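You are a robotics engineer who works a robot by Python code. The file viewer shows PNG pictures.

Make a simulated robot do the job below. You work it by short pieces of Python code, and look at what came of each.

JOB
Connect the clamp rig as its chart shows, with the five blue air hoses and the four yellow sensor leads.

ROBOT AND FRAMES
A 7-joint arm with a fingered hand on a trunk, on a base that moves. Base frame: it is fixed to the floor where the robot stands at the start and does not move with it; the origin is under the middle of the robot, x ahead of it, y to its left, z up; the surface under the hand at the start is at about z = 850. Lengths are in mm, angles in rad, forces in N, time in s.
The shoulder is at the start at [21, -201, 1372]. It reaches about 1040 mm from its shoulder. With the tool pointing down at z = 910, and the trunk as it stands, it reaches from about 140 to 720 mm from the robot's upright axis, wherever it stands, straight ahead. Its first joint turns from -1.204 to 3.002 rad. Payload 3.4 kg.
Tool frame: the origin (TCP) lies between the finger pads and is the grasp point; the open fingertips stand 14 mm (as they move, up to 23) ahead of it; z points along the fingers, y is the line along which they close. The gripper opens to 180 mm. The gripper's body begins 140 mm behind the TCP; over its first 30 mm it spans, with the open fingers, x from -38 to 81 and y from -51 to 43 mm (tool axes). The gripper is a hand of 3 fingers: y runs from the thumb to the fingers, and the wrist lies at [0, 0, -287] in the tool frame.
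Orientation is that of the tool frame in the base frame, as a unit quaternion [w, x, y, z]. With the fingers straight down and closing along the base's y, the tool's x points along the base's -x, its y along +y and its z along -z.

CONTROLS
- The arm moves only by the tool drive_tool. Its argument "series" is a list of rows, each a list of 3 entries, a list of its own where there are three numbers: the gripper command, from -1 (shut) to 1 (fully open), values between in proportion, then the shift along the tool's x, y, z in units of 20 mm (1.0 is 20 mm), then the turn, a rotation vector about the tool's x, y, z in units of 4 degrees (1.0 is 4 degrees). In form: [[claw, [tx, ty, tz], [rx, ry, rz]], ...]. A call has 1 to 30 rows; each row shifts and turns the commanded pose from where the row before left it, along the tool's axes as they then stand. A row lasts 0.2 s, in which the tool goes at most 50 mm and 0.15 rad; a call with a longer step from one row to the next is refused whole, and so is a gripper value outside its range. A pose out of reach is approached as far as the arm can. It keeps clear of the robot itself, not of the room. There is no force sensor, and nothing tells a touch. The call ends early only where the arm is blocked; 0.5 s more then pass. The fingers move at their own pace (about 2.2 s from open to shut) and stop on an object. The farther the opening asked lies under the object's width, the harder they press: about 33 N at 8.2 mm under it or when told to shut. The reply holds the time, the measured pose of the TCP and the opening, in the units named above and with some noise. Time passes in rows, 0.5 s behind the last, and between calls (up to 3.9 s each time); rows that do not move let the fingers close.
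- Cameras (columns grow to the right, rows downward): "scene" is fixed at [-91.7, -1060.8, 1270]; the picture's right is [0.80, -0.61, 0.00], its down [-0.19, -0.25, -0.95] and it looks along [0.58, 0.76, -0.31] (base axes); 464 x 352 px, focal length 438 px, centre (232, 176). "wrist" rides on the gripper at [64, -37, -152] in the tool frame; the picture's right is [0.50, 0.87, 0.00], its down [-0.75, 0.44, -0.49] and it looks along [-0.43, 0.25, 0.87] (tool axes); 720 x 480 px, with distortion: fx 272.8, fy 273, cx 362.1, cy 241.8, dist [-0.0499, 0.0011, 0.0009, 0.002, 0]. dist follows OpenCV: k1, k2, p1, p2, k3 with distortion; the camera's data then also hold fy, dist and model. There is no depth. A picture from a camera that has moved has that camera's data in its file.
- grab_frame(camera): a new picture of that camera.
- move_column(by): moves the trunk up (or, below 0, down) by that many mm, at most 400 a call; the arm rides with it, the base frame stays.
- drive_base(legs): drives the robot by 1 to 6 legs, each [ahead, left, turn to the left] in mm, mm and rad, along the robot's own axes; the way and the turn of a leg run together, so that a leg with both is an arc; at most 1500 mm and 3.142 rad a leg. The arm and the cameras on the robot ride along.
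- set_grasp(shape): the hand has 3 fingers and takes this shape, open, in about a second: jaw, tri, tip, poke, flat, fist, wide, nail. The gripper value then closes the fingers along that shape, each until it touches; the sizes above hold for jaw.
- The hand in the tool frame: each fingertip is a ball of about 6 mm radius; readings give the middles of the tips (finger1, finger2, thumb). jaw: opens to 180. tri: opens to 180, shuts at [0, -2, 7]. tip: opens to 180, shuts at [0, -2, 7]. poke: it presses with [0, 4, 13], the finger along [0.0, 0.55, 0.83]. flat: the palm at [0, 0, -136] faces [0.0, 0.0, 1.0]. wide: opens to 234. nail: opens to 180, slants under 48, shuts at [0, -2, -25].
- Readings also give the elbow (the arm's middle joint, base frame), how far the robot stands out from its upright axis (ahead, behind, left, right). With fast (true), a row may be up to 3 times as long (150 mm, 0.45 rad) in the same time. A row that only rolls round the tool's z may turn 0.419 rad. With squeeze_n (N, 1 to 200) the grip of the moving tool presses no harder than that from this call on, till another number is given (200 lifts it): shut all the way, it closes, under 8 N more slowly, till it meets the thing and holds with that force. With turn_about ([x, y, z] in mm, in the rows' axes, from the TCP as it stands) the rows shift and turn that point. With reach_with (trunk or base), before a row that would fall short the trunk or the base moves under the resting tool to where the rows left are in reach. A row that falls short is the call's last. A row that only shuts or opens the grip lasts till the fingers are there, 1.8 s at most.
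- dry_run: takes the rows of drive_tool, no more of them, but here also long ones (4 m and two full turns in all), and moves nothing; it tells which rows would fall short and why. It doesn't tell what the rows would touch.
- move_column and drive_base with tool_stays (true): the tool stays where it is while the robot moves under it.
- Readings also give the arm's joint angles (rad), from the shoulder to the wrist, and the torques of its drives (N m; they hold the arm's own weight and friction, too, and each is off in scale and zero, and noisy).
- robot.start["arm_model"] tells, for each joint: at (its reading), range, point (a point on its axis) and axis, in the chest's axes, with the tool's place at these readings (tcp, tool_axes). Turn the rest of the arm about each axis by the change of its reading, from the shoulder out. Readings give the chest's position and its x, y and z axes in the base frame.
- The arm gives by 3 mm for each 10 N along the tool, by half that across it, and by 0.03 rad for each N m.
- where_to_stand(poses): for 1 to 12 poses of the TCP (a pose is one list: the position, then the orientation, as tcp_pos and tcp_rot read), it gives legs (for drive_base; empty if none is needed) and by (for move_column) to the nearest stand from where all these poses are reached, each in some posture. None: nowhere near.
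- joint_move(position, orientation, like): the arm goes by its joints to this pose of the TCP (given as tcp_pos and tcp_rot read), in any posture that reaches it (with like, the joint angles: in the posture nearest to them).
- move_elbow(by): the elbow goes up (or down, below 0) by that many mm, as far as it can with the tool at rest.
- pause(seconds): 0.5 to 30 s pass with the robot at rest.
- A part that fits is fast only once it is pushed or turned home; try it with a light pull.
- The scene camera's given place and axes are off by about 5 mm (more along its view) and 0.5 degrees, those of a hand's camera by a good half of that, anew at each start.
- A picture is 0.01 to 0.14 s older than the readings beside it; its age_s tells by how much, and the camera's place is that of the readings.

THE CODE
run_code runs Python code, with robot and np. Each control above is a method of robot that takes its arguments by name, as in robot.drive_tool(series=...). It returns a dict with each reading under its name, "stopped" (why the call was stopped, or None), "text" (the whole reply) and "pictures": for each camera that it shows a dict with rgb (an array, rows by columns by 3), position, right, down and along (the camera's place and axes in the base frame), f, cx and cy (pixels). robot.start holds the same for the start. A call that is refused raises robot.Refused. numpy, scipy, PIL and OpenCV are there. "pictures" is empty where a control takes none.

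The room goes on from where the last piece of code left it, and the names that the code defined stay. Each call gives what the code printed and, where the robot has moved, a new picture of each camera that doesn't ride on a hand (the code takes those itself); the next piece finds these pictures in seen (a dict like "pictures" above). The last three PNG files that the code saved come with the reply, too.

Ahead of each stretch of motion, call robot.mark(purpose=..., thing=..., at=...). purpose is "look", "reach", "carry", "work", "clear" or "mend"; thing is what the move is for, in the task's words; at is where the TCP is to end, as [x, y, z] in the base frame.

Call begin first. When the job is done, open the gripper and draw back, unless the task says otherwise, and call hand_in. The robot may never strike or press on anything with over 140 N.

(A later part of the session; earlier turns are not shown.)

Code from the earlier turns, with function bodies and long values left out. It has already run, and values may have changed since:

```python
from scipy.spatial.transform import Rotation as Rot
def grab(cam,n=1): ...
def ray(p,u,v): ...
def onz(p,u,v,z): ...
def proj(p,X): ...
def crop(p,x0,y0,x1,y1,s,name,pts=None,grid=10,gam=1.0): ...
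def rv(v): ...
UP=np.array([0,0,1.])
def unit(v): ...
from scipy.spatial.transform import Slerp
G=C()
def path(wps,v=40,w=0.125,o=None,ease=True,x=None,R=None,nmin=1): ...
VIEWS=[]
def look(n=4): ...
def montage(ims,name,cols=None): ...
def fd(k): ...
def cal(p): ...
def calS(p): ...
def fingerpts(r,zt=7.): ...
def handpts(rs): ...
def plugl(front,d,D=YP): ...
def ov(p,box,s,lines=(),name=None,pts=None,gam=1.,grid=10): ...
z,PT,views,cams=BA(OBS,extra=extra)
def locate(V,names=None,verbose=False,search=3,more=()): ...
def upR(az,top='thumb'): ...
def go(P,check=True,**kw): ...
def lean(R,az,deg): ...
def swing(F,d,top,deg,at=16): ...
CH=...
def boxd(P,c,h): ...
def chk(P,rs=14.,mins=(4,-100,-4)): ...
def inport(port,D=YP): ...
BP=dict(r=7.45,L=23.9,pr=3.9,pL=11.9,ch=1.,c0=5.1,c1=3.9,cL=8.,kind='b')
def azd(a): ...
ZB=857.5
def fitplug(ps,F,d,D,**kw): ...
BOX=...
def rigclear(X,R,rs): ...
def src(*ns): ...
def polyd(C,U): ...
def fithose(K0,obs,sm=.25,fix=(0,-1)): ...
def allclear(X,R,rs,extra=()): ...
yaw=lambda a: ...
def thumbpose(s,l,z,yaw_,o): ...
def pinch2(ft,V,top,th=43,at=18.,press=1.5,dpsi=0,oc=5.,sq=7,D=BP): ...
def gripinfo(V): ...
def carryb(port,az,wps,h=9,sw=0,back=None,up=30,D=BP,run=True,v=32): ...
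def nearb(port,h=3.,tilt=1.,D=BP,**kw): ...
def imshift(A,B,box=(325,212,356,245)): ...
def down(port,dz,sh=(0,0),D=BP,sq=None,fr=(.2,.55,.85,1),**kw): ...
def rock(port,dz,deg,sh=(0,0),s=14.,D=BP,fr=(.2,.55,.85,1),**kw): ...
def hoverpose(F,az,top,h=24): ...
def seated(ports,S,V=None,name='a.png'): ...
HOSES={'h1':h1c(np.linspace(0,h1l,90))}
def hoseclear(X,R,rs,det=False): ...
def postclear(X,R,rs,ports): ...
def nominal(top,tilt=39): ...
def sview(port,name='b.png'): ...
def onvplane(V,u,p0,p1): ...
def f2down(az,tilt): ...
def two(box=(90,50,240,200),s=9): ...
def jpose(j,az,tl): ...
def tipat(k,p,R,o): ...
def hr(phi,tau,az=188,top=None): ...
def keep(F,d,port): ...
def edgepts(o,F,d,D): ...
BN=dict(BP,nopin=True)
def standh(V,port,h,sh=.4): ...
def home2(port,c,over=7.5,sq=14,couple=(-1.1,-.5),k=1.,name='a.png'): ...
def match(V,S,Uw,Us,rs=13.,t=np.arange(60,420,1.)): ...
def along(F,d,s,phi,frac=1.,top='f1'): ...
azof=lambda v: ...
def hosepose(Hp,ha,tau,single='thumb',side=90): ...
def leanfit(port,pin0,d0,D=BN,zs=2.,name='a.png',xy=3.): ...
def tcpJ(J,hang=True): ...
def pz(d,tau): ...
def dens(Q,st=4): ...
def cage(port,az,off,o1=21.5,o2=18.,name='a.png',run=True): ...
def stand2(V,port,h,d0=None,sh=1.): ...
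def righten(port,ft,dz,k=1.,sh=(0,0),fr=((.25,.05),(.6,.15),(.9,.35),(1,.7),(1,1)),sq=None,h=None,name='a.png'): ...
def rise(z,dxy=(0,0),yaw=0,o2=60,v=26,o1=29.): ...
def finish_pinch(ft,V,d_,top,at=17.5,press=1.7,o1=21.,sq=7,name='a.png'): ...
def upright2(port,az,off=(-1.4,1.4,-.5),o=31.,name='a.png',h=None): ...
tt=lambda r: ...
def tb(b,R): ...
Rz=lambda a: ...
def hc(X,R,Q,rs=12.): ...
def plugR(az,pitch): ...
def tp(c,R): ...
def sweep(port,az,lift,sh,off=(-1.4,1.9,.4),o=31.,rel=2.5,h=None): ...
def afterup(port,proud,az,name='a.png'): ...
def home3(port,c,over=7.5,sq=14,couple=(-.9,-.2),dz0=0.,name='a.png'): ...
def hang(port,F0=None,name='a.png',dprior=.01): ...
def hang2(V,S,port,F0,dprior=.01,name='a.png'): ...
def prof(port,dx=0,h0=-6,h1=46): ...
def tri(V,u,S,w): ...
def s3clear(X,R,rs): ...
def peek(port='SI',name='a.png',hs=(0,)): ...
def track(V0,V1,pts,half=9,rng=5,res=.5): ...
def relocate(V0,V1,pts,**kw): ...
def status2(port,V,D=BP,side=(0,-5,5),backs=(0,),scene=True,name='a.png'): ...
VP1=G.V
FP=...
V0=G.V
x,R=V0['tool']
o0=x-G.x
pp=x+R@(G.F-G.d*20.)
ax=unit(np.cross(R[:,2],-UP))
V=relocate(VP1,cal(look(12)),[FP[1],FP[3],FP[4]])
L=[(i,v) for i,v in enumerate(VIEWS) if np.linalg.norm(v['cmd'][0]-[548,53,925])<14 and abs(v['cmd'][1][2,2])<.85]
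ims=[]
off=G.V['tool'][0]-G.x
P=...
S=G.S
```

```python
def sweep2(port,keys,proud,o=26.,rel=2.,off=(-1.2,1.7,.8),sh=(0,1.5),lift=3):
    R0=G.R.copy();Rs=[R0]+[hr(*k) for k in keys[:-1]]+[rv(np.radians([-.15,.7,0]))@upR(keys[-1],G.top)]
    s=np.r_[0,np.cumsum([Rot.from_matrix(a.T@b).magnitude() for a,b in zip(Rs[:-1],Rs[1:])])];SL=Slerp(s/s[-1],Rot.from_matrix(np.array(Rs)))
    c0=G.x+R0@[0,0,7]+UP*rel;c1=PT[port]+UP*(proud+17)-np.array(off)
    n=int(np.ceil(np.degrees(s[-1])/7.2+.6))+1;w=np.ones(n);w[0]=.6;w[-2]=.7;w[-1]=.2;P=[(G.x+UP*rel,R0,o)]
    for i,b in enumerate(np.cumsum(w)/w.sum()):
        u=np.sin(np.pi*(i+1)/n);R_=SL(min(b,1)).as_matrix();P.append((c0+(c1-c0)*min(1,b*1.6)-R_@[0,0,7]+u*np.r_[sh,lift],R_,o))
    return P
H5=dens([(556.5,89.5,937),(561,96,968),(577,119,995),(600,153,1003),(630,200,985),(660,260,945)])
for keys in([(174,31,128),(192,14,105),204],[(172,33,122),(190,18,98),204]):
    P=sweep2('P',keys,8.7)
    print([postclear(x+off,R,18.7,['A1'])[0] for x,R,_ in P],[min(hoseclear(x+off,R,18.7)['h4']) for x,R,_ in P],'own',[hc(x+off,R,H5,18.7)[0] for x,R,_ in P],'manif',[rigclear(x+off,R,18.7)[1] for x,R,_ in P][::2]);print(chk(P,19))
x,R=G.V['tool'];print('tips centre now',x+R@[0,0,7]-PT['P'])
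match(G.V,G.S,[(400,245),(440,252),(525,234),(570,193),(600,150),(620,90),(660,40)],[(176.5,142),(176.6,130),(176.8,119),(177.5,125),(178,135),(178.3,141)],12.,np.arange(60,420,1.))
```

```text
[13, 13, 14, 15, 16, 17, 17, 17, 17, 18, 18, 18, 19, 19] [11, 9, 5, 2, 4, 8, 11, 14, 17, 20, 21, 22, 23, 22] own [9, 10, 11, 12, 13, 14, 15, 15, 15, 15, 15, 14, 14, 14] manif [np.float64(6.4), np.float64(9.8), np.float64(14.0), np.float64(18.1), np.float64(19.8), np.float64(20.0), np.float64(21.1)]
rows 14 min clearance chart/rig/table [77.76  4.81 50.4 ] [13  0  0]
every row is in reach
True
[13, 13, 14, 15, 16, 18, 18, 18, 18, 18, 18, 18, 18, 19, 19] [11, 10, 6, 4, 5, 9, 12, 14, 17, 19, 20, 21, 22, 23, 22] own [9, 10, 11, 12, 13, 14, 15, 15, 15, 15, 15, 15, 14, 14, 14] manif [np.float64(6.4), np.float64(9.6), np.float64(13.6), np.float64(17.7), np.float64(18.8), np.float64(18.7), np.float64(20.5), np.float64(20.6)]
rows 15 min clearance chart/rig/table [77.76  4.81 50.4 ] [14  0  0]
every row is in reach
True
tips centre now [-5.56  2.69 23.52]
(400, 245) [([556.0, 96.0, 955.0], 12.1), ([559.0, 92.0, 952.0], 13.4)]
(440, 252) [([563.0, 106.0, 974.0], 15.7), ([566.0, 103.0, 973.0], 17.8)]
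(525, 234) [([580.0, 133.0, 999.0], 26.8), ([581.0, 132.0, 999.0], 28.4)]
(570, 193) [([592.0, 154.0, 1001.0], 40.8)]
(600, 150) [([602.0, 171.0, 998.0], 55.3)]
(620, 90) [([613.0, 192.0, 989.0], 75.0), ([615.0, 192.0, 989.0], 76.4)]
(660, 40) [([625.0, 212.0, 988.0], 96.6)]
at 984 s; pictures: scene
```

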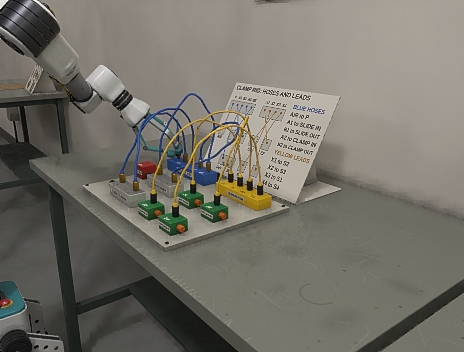

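```python
P=sweep2('P',[(172,33,122),(190,18,98),204],8.7,o=27.)
robot.mark(purpose='work',thing=G.thing+' into P',at=(PT['P']+UP*22).tolist())
go(P);ft,c=afterup('P',8.7,240)
```

```text
t 987.6 stop None tcp [555.8  87.8 930.7] err [-1.99 -0.02  1.9 ] rot err [ 0.27 -0.51 -0.08] open 26.8
  tips [[16.8, 9.1, 6.9], [-16.9, 9.7, 7.3], [0.1, -19.3, 7.4]] q [1.161, 0.908, -1.522, 1.494, 1.333, -1.281, 0.206]
locate ['AIR'] rms px 0.03 tool-cmd [-2.13  1.94  1.61] [ 0.29 -0.57 -0.2 ]
F [1.08 2.04 9.77] d [-0.13 -0.08 -0.99] [76] 0.28 | at tip plane: from port [3.3  3.37] from hand axis [4.16 3.09] tips [19.1 19.5 19.3]
at 988 s; pictures: scene, a.png, b.png
```

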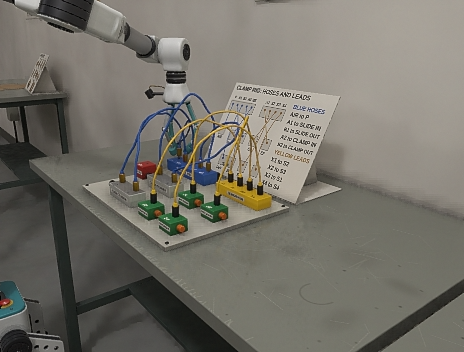

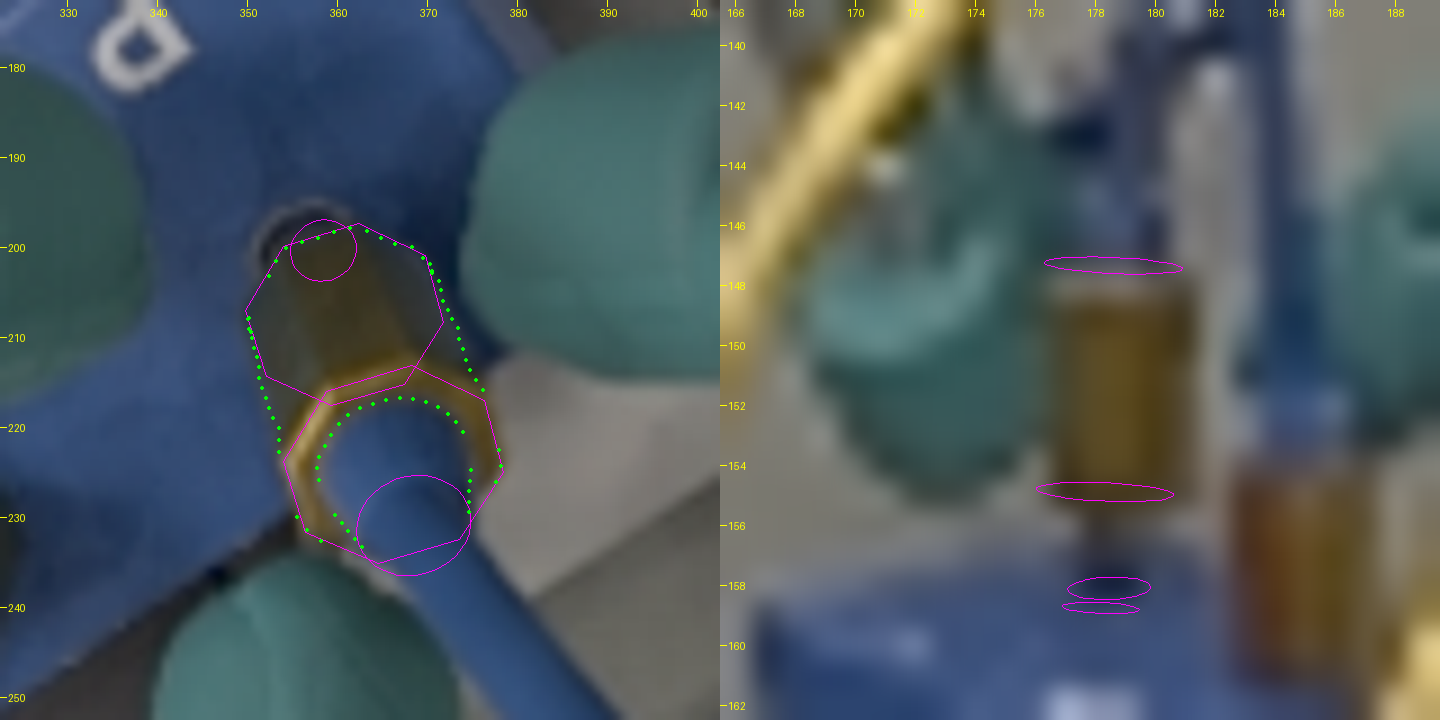

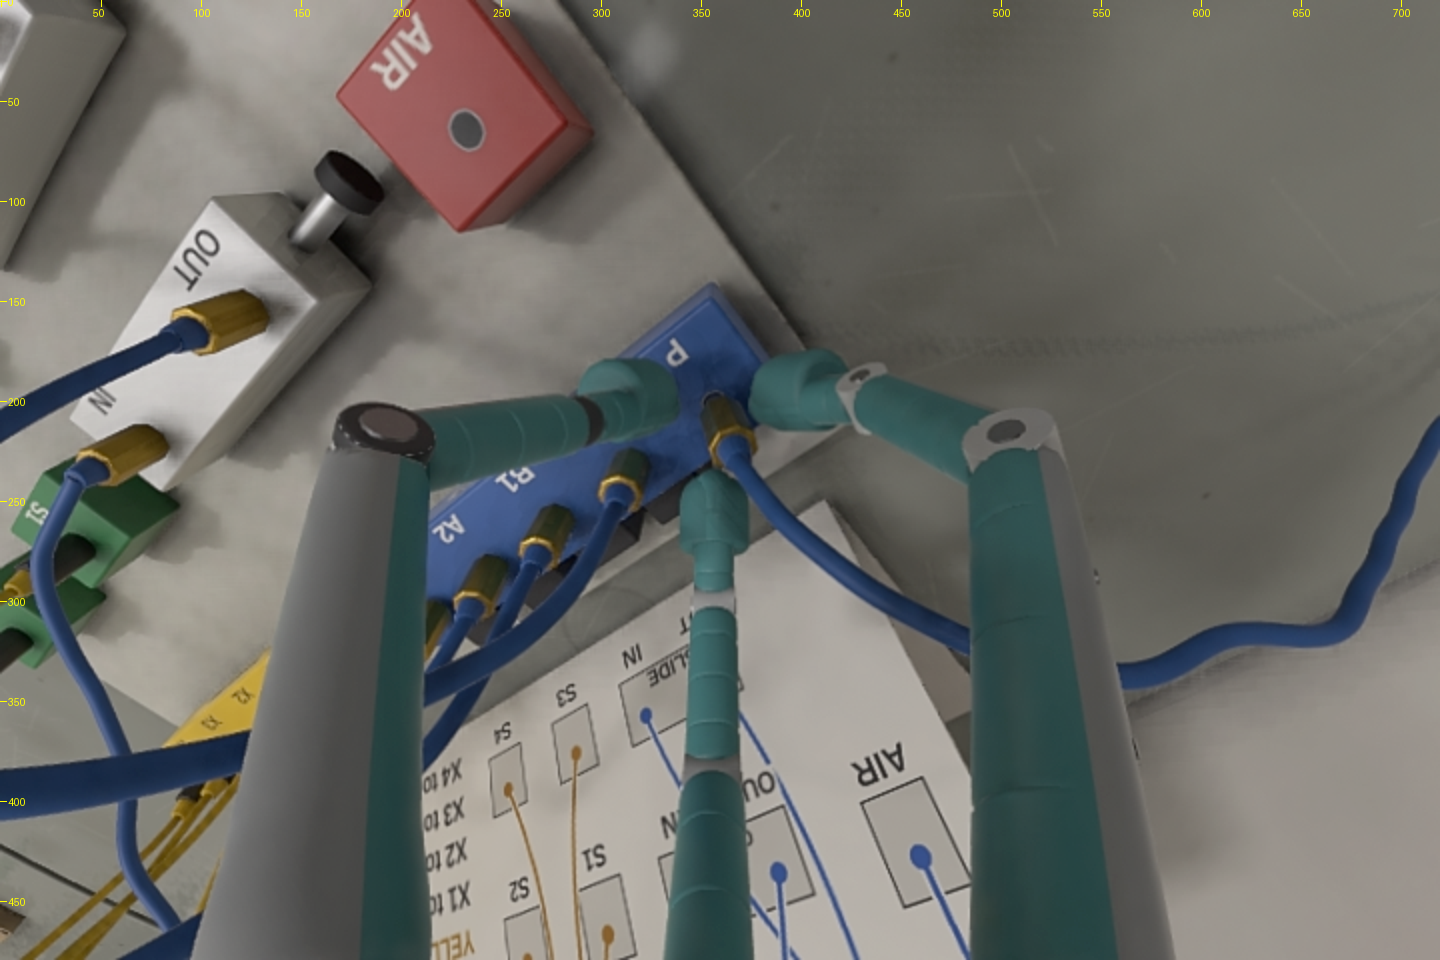

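```python
G.proud=8.4
V=home3('P',c,dz0=1.5,couple=(-1.,-.2))
```

```text
t 990.6 stop None tcp [555.2  86.1 913.4] err [-0.84  0.8   2.  ] rot err [ 0.51 -0.44 -0.17] open 0.2
  tips [[4.6, 2.6, 6.3], [-4.9, 3.1, 8.3], [-0.2, -1.5, 5.3]] q [1.159, 0.899, -1.557, 1.471, 1.337, -1.243, 0.199]
locate ['AIR'] rms px 0.03 tool-cmd [-1.55  2.39  2.47] [ 0.48 -0.45 -0.16]
tcp-port [-2.01 -1.81 16.97] hand sank 15.0 (was proud 8.4), force about 3 N | fit [0. 0. 1.] [ 0. -0. -1.]
[[ 4.6  2.6  6.3]
 [-4.9  3.1  8.3]
 [-0.2 -1.5  5.3]] [5.3 5.8 1.5]
at 991 s; pictures: scene, a.png
```

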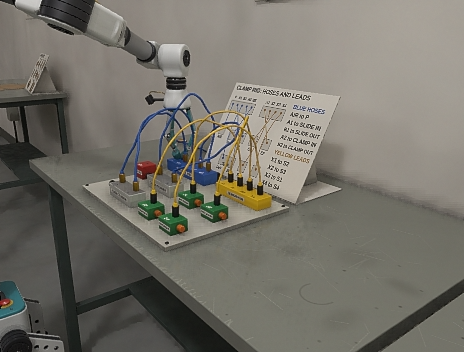

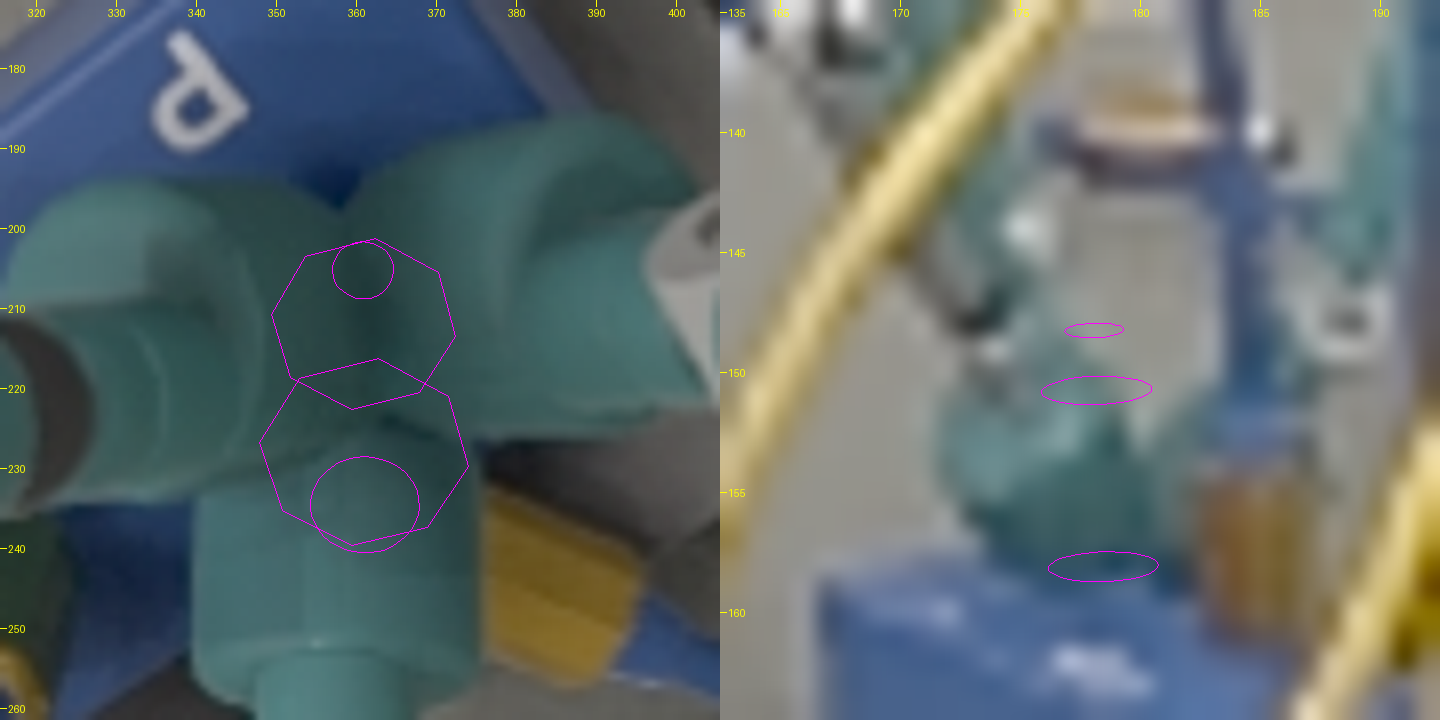

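```python
V,S=two(box=(140,90,230,180),s=12);V=locate(V);G.V=V
crop(V,340,200,460,300,10,'c.png',grid=10,gam=.7)
```

```text
locate ['AIR'] rms px 0.03 tool-cmd [-1.55  2.39  2.47] [ 0.48 -0.45 -0.16]
at 991 s; pictures: a.png, b.png, c.png
```

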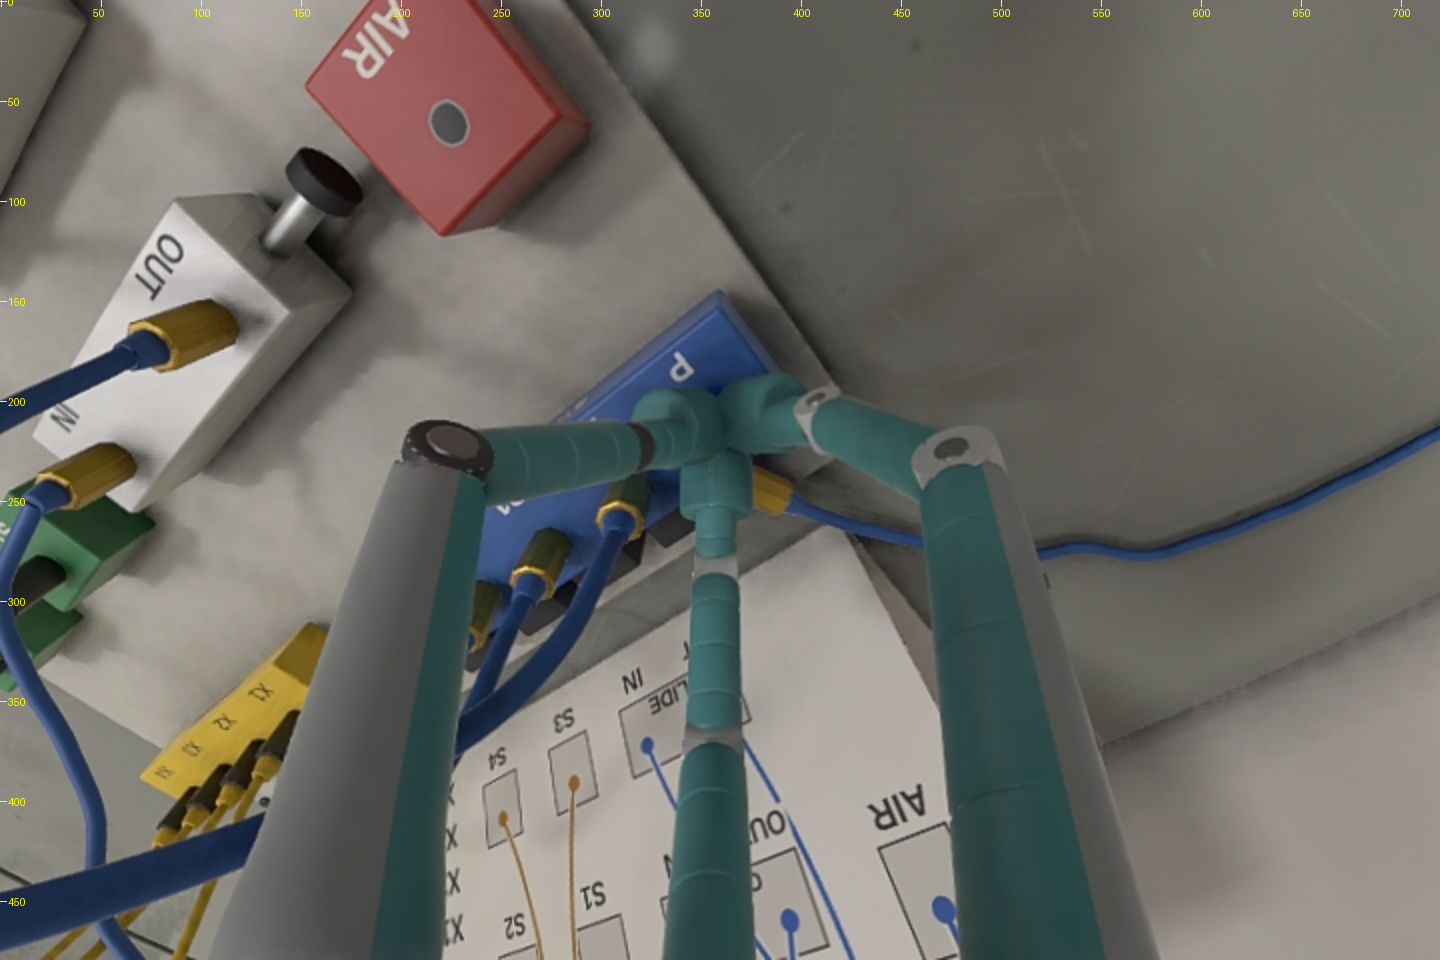

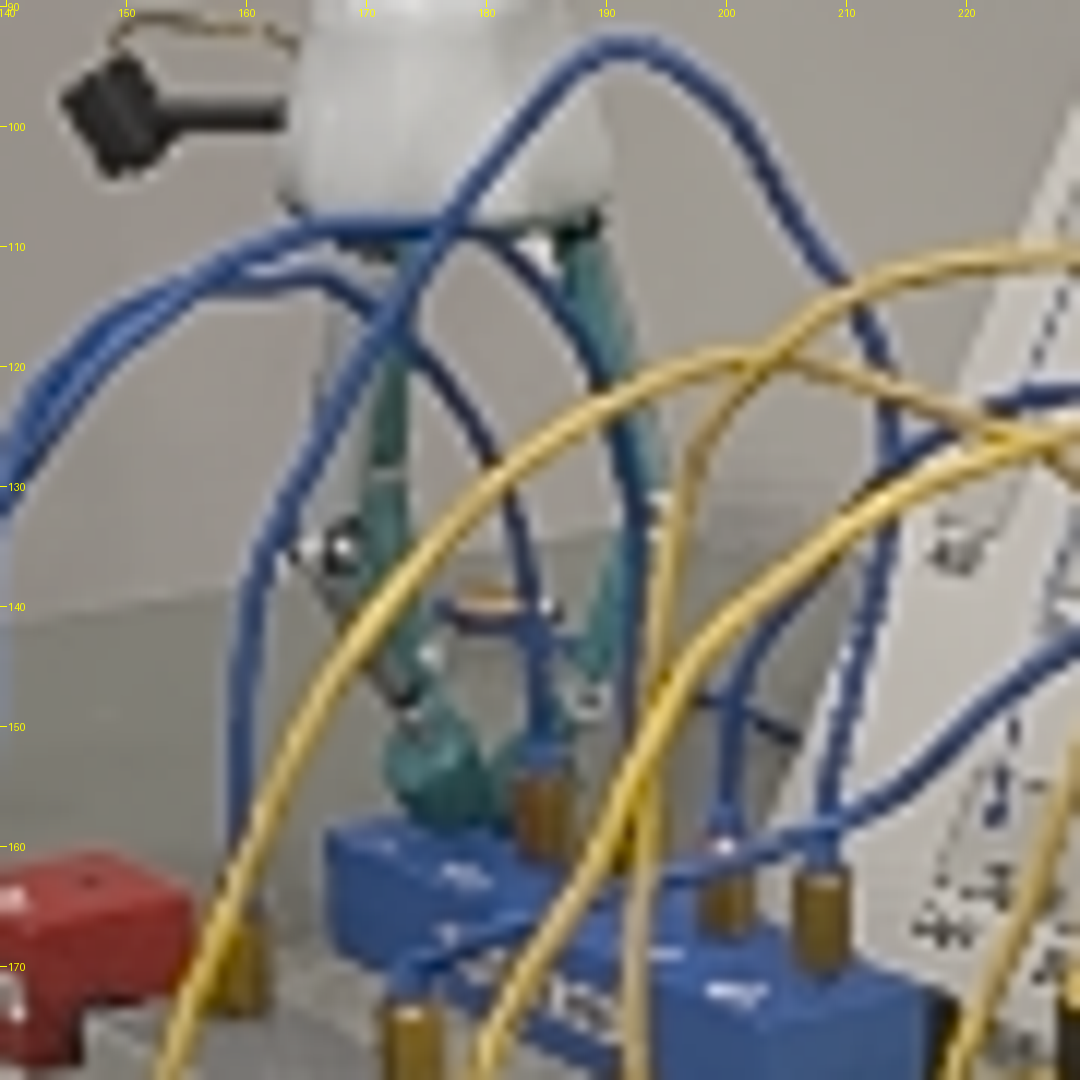

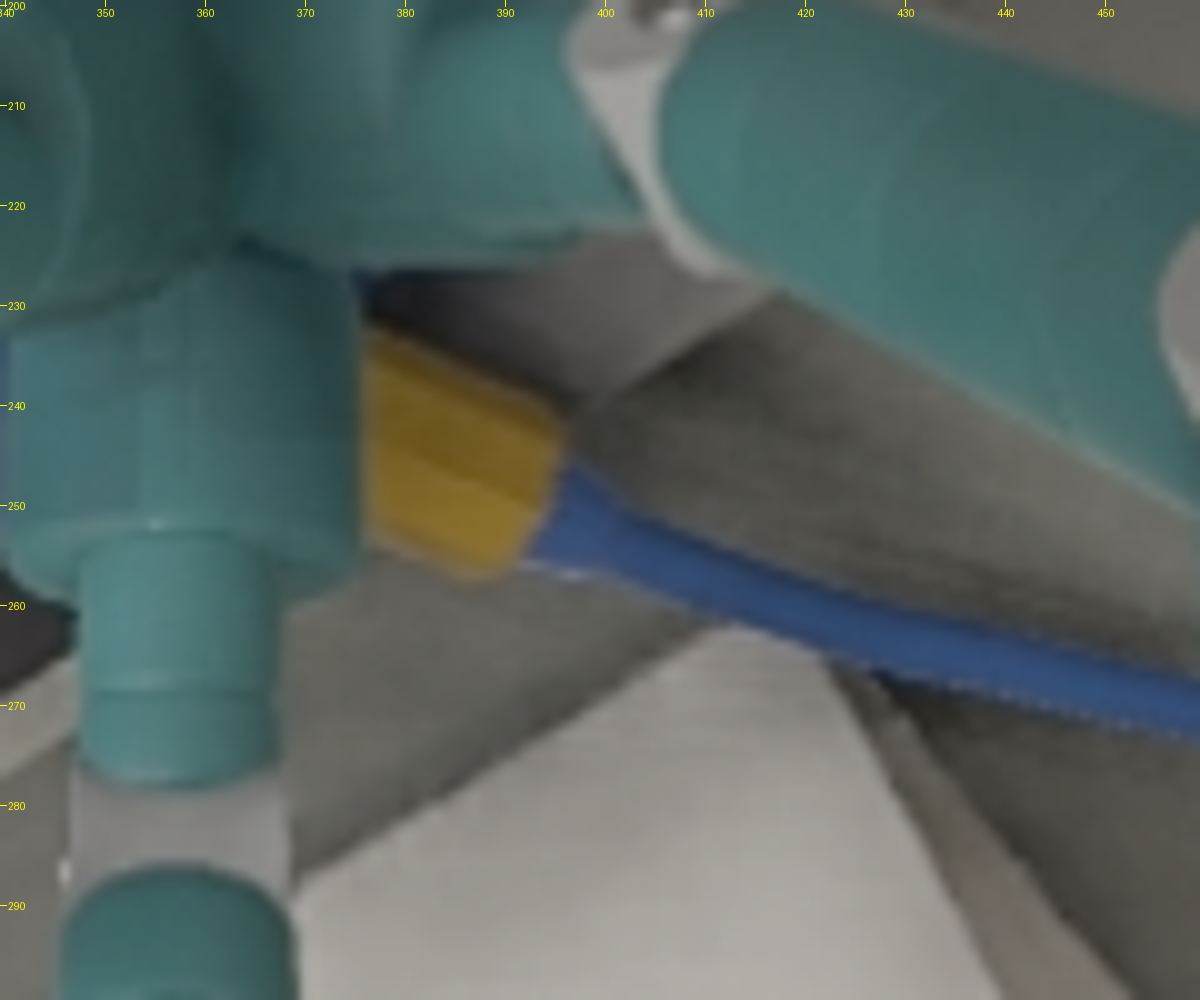

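```python
V=locate(cal(look(16)));G.V=V
res=[]
for z in(880,888,896,904):
    r_=onz(V,391.5,249.5,z);h_=onz(V,410,258,z-4);d=unit(r_-h_);F0=r_+d*23.7
    ft=fitplug([V],F0,d,BN,prior=lambda F,d,z=z:[((F-d*23.7)[2]-z)/1.,(d[2]-.25)/.3],rngs=(3,2.5,2,1.5))
    J=ft['F']-ft['d']*31.7;print(z,'F',ft['F'].round(1),'az %.0f el %.0f'%(np.degrees(np.arctan2(ft['d'][1],ft['d'][0]))%360,np.degrees(np.arcsin(ft['d'][2]))),'J',J.round(1),'pin',(ft['F']+ft['d']*12.2).round(1),ft['n'],round(ft['rms'],2));res.append(ft)
for u in [(430,266),(460,270),(520,276),(545,274),(575,277),(640,254),(715,218)]:print(u,onz(V,*u,853.2).round(),onz(V,*u,870).round())
S=calS(grab('scene',48));print('far plug',onz(S,180,140.3,ZB),onz(S,176,140.5,ZB),'hose',onz(S,205,151,853.2),onz(S,197,147.5,853.2))
print({k:v for k,v in G.last.items() if k not in('pictures','text')})
```

```text
locate ['AIR'] rms px 0.03 tool-cmd [-1.54  2.39  2.47] [ 0.48 -0.45 -0.16]
880 F [590.2  71.5 865.5] az 205 el 6 J [618.8  84.8 862.2] pin [579.2  66.3 866.7] [41] 1.0
888 F [584.3  75.  875.7] az 201 el 10 J [613.5  86.  870.2] pin [573.   70.7 877.9] [39] 1.04
896 F [590.5  71.4 864.9] az 205 el 6 J [619.2  84.7 861.6] pin [579.5  66.3 866.1] [40] 1.99
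904 F [585.   74.5 874.5] az 201 el 10 J [614.1  85.9 869.1] pin [573.8  70.2 876.5] [38] 2.05
(430, 266) [654.  99. 853.] [642. 101. 870.]
(460, 270) [676. 120. 853.] [661. 121. 870.]
(520, 276) [718. 165. 853.] [700. 162. 870.]
(545, 274) [730. 186. 853.] [712. 182. 870.]
(575, 277) [753. 210. 853.] [733. 204. 870.]
(640, 254) [765. 272. 853.] [744. 261. 870.]
(715, 218) [769. 344. 853.] [747. 327. 870.]
far plug [762.01 435.85 857.5 ] [747.38 442.43 857.5 ] hose [759.89 250.01 853.2 ] [763.82 311.4  853.2 ]
{'stopped': None, 'time_s': 990.6, 'tcp_pos': [555.2, 86.1, 913.4], 'tcp_rot': [-0.002, 0.546, 0.838, 0.001], 'opening': 0.2, 'shape': 'jaw', 'fingertips': [[4.6, 2.6, 6.3], [-4.9, 3.1, 8.3], [-0.2, -1.5, 5.3]], 'joint angles': [1.159, 0.899, -1.557, 1.471, 1.337, -1.243, 0.199], 'joint torques': [18.58, 4.73, 8.47, 1.62, -0.64, 0.01, -0.07], 'elbow': [222.3, -21.4, 1325.5], "joints allow a turn about the tool's z of": [2.793, -3.142], 'trunk travel left (down, up)': [-539.0, 3.0], 'robot x, y, heading': [-41.8, 456.7, 0.007], 'stands out': [649.0, 275.0, 260.0, 561.0], 'chest position': [-39.1, 450.8, 1430.7], 'chest axes': [[1.0, 0.0068, -0.0024], [-0.0068, 1.0, 0.0051], [0.0024, -0.0051, 1.0]]}
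at 991 s; pictures: none, as the robot has not moved
```

```python
R1=upR(172,'thumb')
P=path([(G.x+[4,6,22],G.R),(np.array([580,122,962.]),R1)],v=18,w=.11,o=[8,30])
print([min(hoseclear(x,R,5.7+o/2)['h4']) for x,R,o in P]);assert chk(P,20)
robot.mark(purpose='mend',thing='take up the fallen plug of the fifth blue air hose',at=[620,100,890])
VA=V;go(P,squeeze_n=9)
V,S=two(box=(140,90,230,180),s=12);V=locate(V);G.V=V
```

```text
[20, 24, 30, 34, 37, 41, 44, 45]
rows 8 min clearance chart/rig/table [73.45  9.92 56.39] [0 0 0]
every row is in reach
t 992.9 stop None tcp [577.3 122.5 965. ] err [-2.7  0.5  3. ] rot err [ 0.3  -0.35  0.3 ] open 29.3
  tips [[17.6, 10.7, 7.5], [-18.3, 11.2, 6.9], [0.2, -21.0, 7.0]] q [1.204, 0.852, -1.492, 1.494, 1.339, -1.349, 0.803]
locate [] rms px 0.00 tool-cmd [-1.88 -0.68  4.13] [ 0.26 -0.28  0.11]
at 993 s; pictures: scene, a.png, b.png
```

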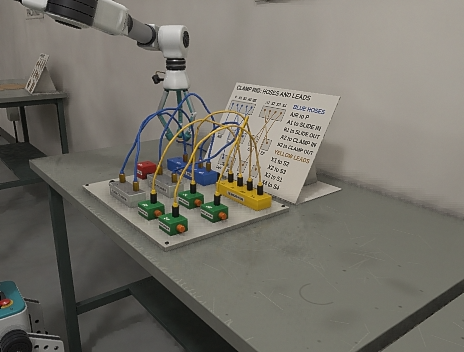

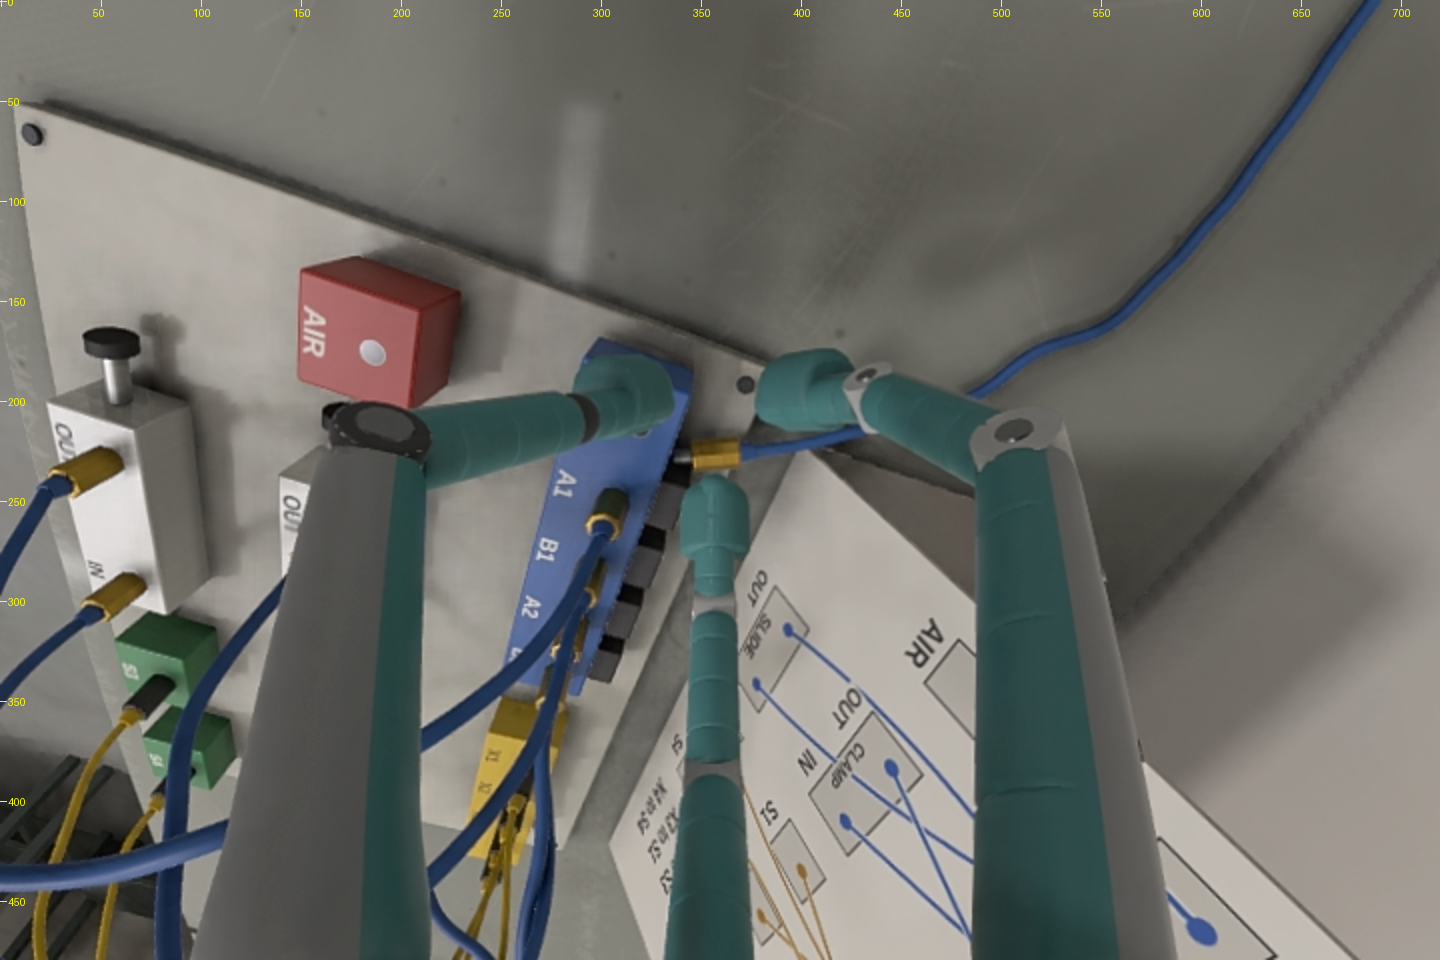

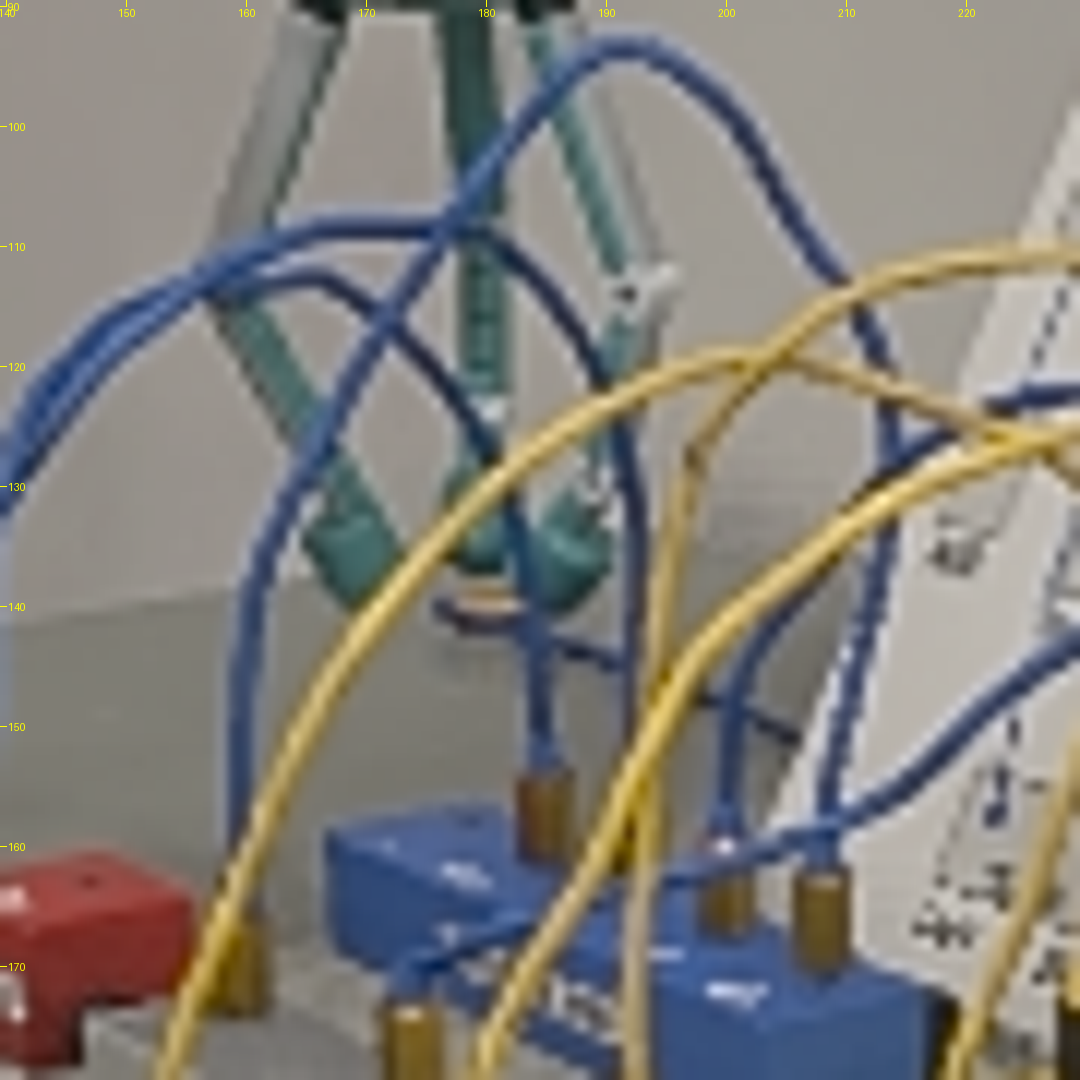

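```python
V=cal(look(16));V=locate(V,more=[('AIR',np.array([186.2,176.2]))]);G.V=V
f=fitplug([V,VA],np.array([587,73,871.]),unit([-.92,-.39,.1]),BN,rngs=(4,3,2.5,2,1.5,1.5));G.f5=f
J=f['F']-f['d']*31.7;print('F',f['F'].round(1),'az %.0f el %.0f'%(np.degrees(np.arctan2(f['d'][1],f['d'][0]))%360,np.degrees(np.arcsin(f['d'][2]))),'J',J.round(1),f['n'],round(f['rms'],2),f['sd'])
Ua=np.array([(400,254),(410,258),(430,265.5),(460,270),(520,276),(545,274),(575,277),(640,254),(715,218)],float);t=np.arange(60,520,.5);HQ=[J]
for u in [(385,224),(400,222),(415,220),(430,217),(490,195),(520,175),(555,160),(600,112),(650,50)]:
    d=ray(V,*u);Q=np.array(V['position'])+t[:,None]*d;e=np.abs(polyd(Ua,proj(VA,Q)));j=e.argmin();print(u,Q[j].round(1),e[j].round(1),'s %.0f'%np.linalg.norm(Q[j]-J));HQ.append(Q[j])
print('chart corner',onz(V,402,223,851),CH)
print('plate corner/edge',onz(V,372,223,863).round(),onz(V,330,335,863).round(),onz(V,350,170,863).round(),'manifold',onz(V,338,187,897).round())
ov(V,(320,180,450,270),10,plugl(f['F'],f['d'],BP),gam=.7,grid=10).save('a.png')
```

```text
locate ['AIR'] rms px 0.04 tool-cmd [-2.06  2.59  3.75] [ 0.3  -0.3   0.05]
F [585.   74.1 874.5] az 203 el 9 J [613.9  86.1 869.6] [70, 38] 0.26 [0.23 0.35 0.81 0.01 0.04]
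(385, 224) [608.3 109.8 916.8] 0.0 s 53
(400, 222) [626.8 107.  892.9] 0.0 s 34
(415, 220) [650.2 103.5 862.8] 0.0 s 41
(430, 217) [674.2 104.3 836.8] 0.0 s 71
(490, 195) [729.4 150.8 825.4] 0.0 s 140
(520, 175) [726.4 184.1 856.3] 0.0 s 150
(555, 160) [749.2 209.9 856.6] 0.0 s 184
(600, 112) [759.2 261.8 856.6] 0.0 s 228
(650, 50) [768.9 321.7 851.9] 0.0 s 283
chart corner [643.31  91.03 851.  ] {'br': array([ 650.5, -331. ,  858.7]), 'tr': array([ 802., -323., 1116.]), 'foot': array([ 837.81, -327.71,  856.16]), 'bl': array([638. ,  92. , 858.5])}
plate corner/edge [611.  84. 863.] [624. -88. 863.] [570. 126. 863.] manifold [563. 118. 897.]
at 993 s; pictures: a.png
```

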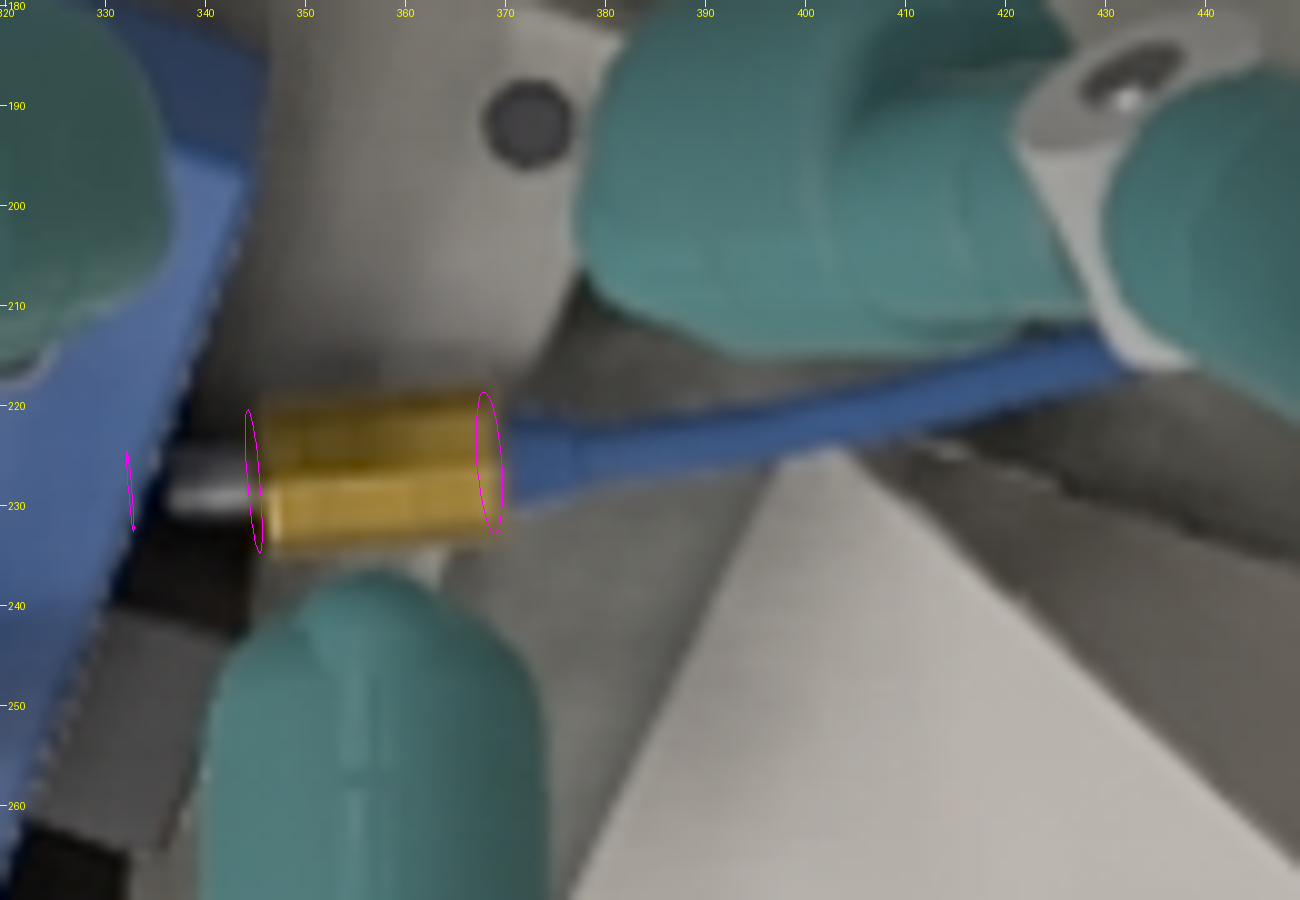

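```python
p,e=tri(V,(336,264),VA,(333.5,273));print('coil corner',p,e);zc=p[2]
for u in[(331,240),(344,244),(336,264),(322,261)]:print(onz(V,*u,zc).round(1))
p2,e=tri(V,(400,224),VA,(415,262));print('chart corner',p2,e)
for u in [(470,295),(340,345)]:
    d=ray(V,*u);n=unit(np.cross(CH['bl']-CH['br'],CH['tr']-CH['br']));t=((CH['br']-V['position'])@n)/(d@n);print('chart edge',(V['position']+t*d).round())
ims=[]
for v,b in((V,(330,200,410,260)),(VA,(360,220,440,280))):
    ims.append(ov(v,b,9,plugl(np.array([587.2,74.3,872.5]),unit([-.92,-.39,.10]),BP)+[np.array([CH['bl']+[0,-60,0]+[1.8,0,0],CH['bl'],CH['bl']+(CH['tr']-CH['br'])*.15])],gam=.7,grid=10))
montage(ims,'a.png')
```

```text
coil corner [589.29  38.82 887.91] 0.2865736705531244
[575.5  63.3 887.9]
[588.6  63.8 887.9]
[589.2  39.  887.9]
[575.   37.2 887.9]
chart corner [640.76  90.24 854.88] 0.8099414235156087
chart edge [690.  90. 947.]
chart edge [ 644. -106.  859.]
at 993 s; pictures: a.png
```

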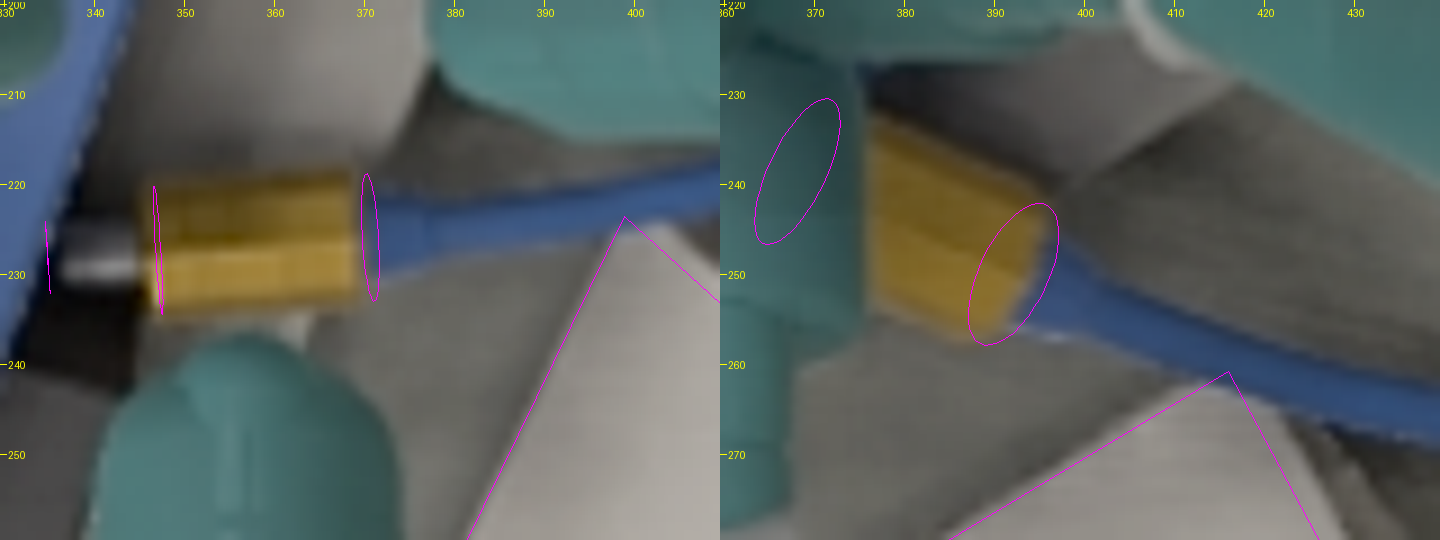

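```python
Fp=np.array([586.3,74,873.]);dp=unit([-.92,-.39,.1]);J=Fp-dp*31.7
COIL=(np.array([582,51,875.5]),np.array([7.3,13,12.5]))
def hp2(rs):
    H=handpts(rs);Pf=fingerpts(rs);q=Pf[3]+unit(Pf[2]-Pf[3])*9.5
    return np.r_[H,[np.r_[fd(k)*q[0]+[0,0,q[1]],10.3] for k in('f1','f2','thumb')]]
def chartd(Pw):
    a=CH['bl']-CH['br']+[0,-1,0];b=CH['tr']-CH['br'];A=np.array([a,b]).T;t=np.clip(np.linalg.lstsq(A,(Pw-CH['br']).T,rcond=None)[0],0,1);return np.linalg.norm(Pw-CH['br']-(A@t).T,axis=1)
ss=np.arange(-43,40,1.);QPl=J-dp*ss[:,None];rPl=prof(BP,-31.7-ss);rPl[ss>0]=2.7;rPl[(ss<=-8)&(ss>=-31.7)]=7.8
def ev(c,R,rs):
    H=hp2(rs);Pw=(H[:,:3]-[0,0,7])@R.T+c;r=H[:,3]
    D_=np.linalg.norm(Pw[:,None]-QPl[None],axis=2)-rPl[None]-np.minimum(r,r-1.3)[:,None]
    return np.array([(chartd(Pw)-r).min(),(boxd(Pw,*COIL)-r).min(),(boxd(Pw,*BOX[1])-r).min(),(boxd(Pw,*BOX[3])-r).min(),(Pw[:,2]-r).min()-850.5,(np.linalg.norm(Pw[:,None]-HOSES['h4'][None],axis=2)-r[:,None]).min()-4,D_[[41,83,125]].min()])
print(BOX[1]);BOX[1]=(np.array([550.5,12,880.]),np.array([24.5,104,17.]))
out=[]
for side in(1,-1):
 for s in(0,3,6,9,12,15):
  for dz in(-12,0,12):
   for la,lt in[(113,0),(113,12),(113,22),(113,32),(140,15),(140,28),(165,15)]:
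    for y0 in(-3,0,3):
      R=lean(upR(203-90*side+dz,'thumb'),la,lt);c=J-dp*s+azd(113)*y0+UP*.0
      e=np.minimum(ev(c,R,16.7),np.r_[ev(c,R,9.)[:6],99]);out.append(((e-[1.5,1.5,1.5,-.8,0,2,0]).min(),side,s,dz,la,lt,y0,e.round(1)))
out.sort(key=lambda a:-a[0])
for sd in(1,-1):
    for o in [o for o in out if o[1]==sd][:8]:print(o)
```

```text
(array([559,  10, 880]), array([ 31, 102,  17]))
(np.float64(-1.4503177648849501), 1, 3, 12, 165, 15, -3, array([ 0. ,  1. ,  6.9, -1.6,  9.3,  8.3,  1.5]))
(np.float64(-1.4851445591289512), 1, 3, 12, 165, 15, 0, array([ 1. ,  0.2,  7.9, -1.8,  9.3,  6.7, -1.5]))
(np.float64(-2.027233546569051), 1, 3, 12, 140, 15, 0, array([-0.3,  3.2, 11. , -2.8,  8.5, 10. , -1.8]))
(np.float64(-2.145958654358724), 1, 0, 12, 113, 12, 0, array([-0.1,  4.5, 11.5, -2.9,  9.5, 16.9, -2.1]))
(np.float64(-2.2301817308517418), 1, 15, 12, 140, 28, 3, array([-0.7,  7.2, 15.4, -1.5,  3.2, 12.7, -0.8]))
(np.float64(-2.3425636227242297), 1, 0, 0, 113, 12, -3, array([-0.8, -0.3,  7.9, -1.3,  9.5,  7.8, -1.7]))
(np.float64(-2.480722528606278), 1, 0, 12, 140, 15, -3, array([ 1.3,  2. ,  7.7, -3.3,  8.8,  9.1,  1.2]))
(np.float64(-2.492408054098819), 1, 0, 12, 165, 15, -3, array([ 2.6, -1. ,  4.2, -2.5,  9.6,  5.9,  1.5]))
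(np.float64(0.5221842658277591), -1, 15, -12, 113, 0, 3, array([ 3.6, 31.6,  6.6,  2. , 11.4, 21.3,  0.5]))
(np.float64(0.5221842658277147), -1, 12, -12, 113, 0, 3, array([ 5.5, 29.5,  4. ,  0.3, 11.7, 19.1,  0.5]))
(np.float64(0.08727258018198647), -1, 9, -12, 113, 0, 3, array([ 6.3, 27.5,  1.6, -0.4, 12. , 17.1,  0.5]))
(np.float64(-0.16637089171356578), -1, 12, 0, 113, 0, 3, array([ 2.1, 24.7,  1.9, -0.1, 11.7, 30. , -0.2]))
(np.float64(-0.5028179982675507), -1, 15, 0, 113, 12, 0, array([ 1.6, 25.7,  1.4, -0.6,  9.7, 27.4, -0.5]))
(np.float64(-0.5681829661333502), -1, 15, -12, 113, 12, 3, array([ 5.8, 32.4,  1.9, -1.4,  9.1, 26. ,  0.3]))
(np.float64(-1.146622844230718), -1, 15, 0, 113, 12, 3, array([ 2.5, 27.6,  0.4, -0.6,  9.7, 27.9,  1.6]))
(np.float64(-1.858584165880905), -1, 12, -12, 113, 12, 3, array([ 6.4, 30.3, -0.4, -1.4,  9.4, 24. ,  0.3]))
at 993 s; pictures: none, as the robot has not moved
```

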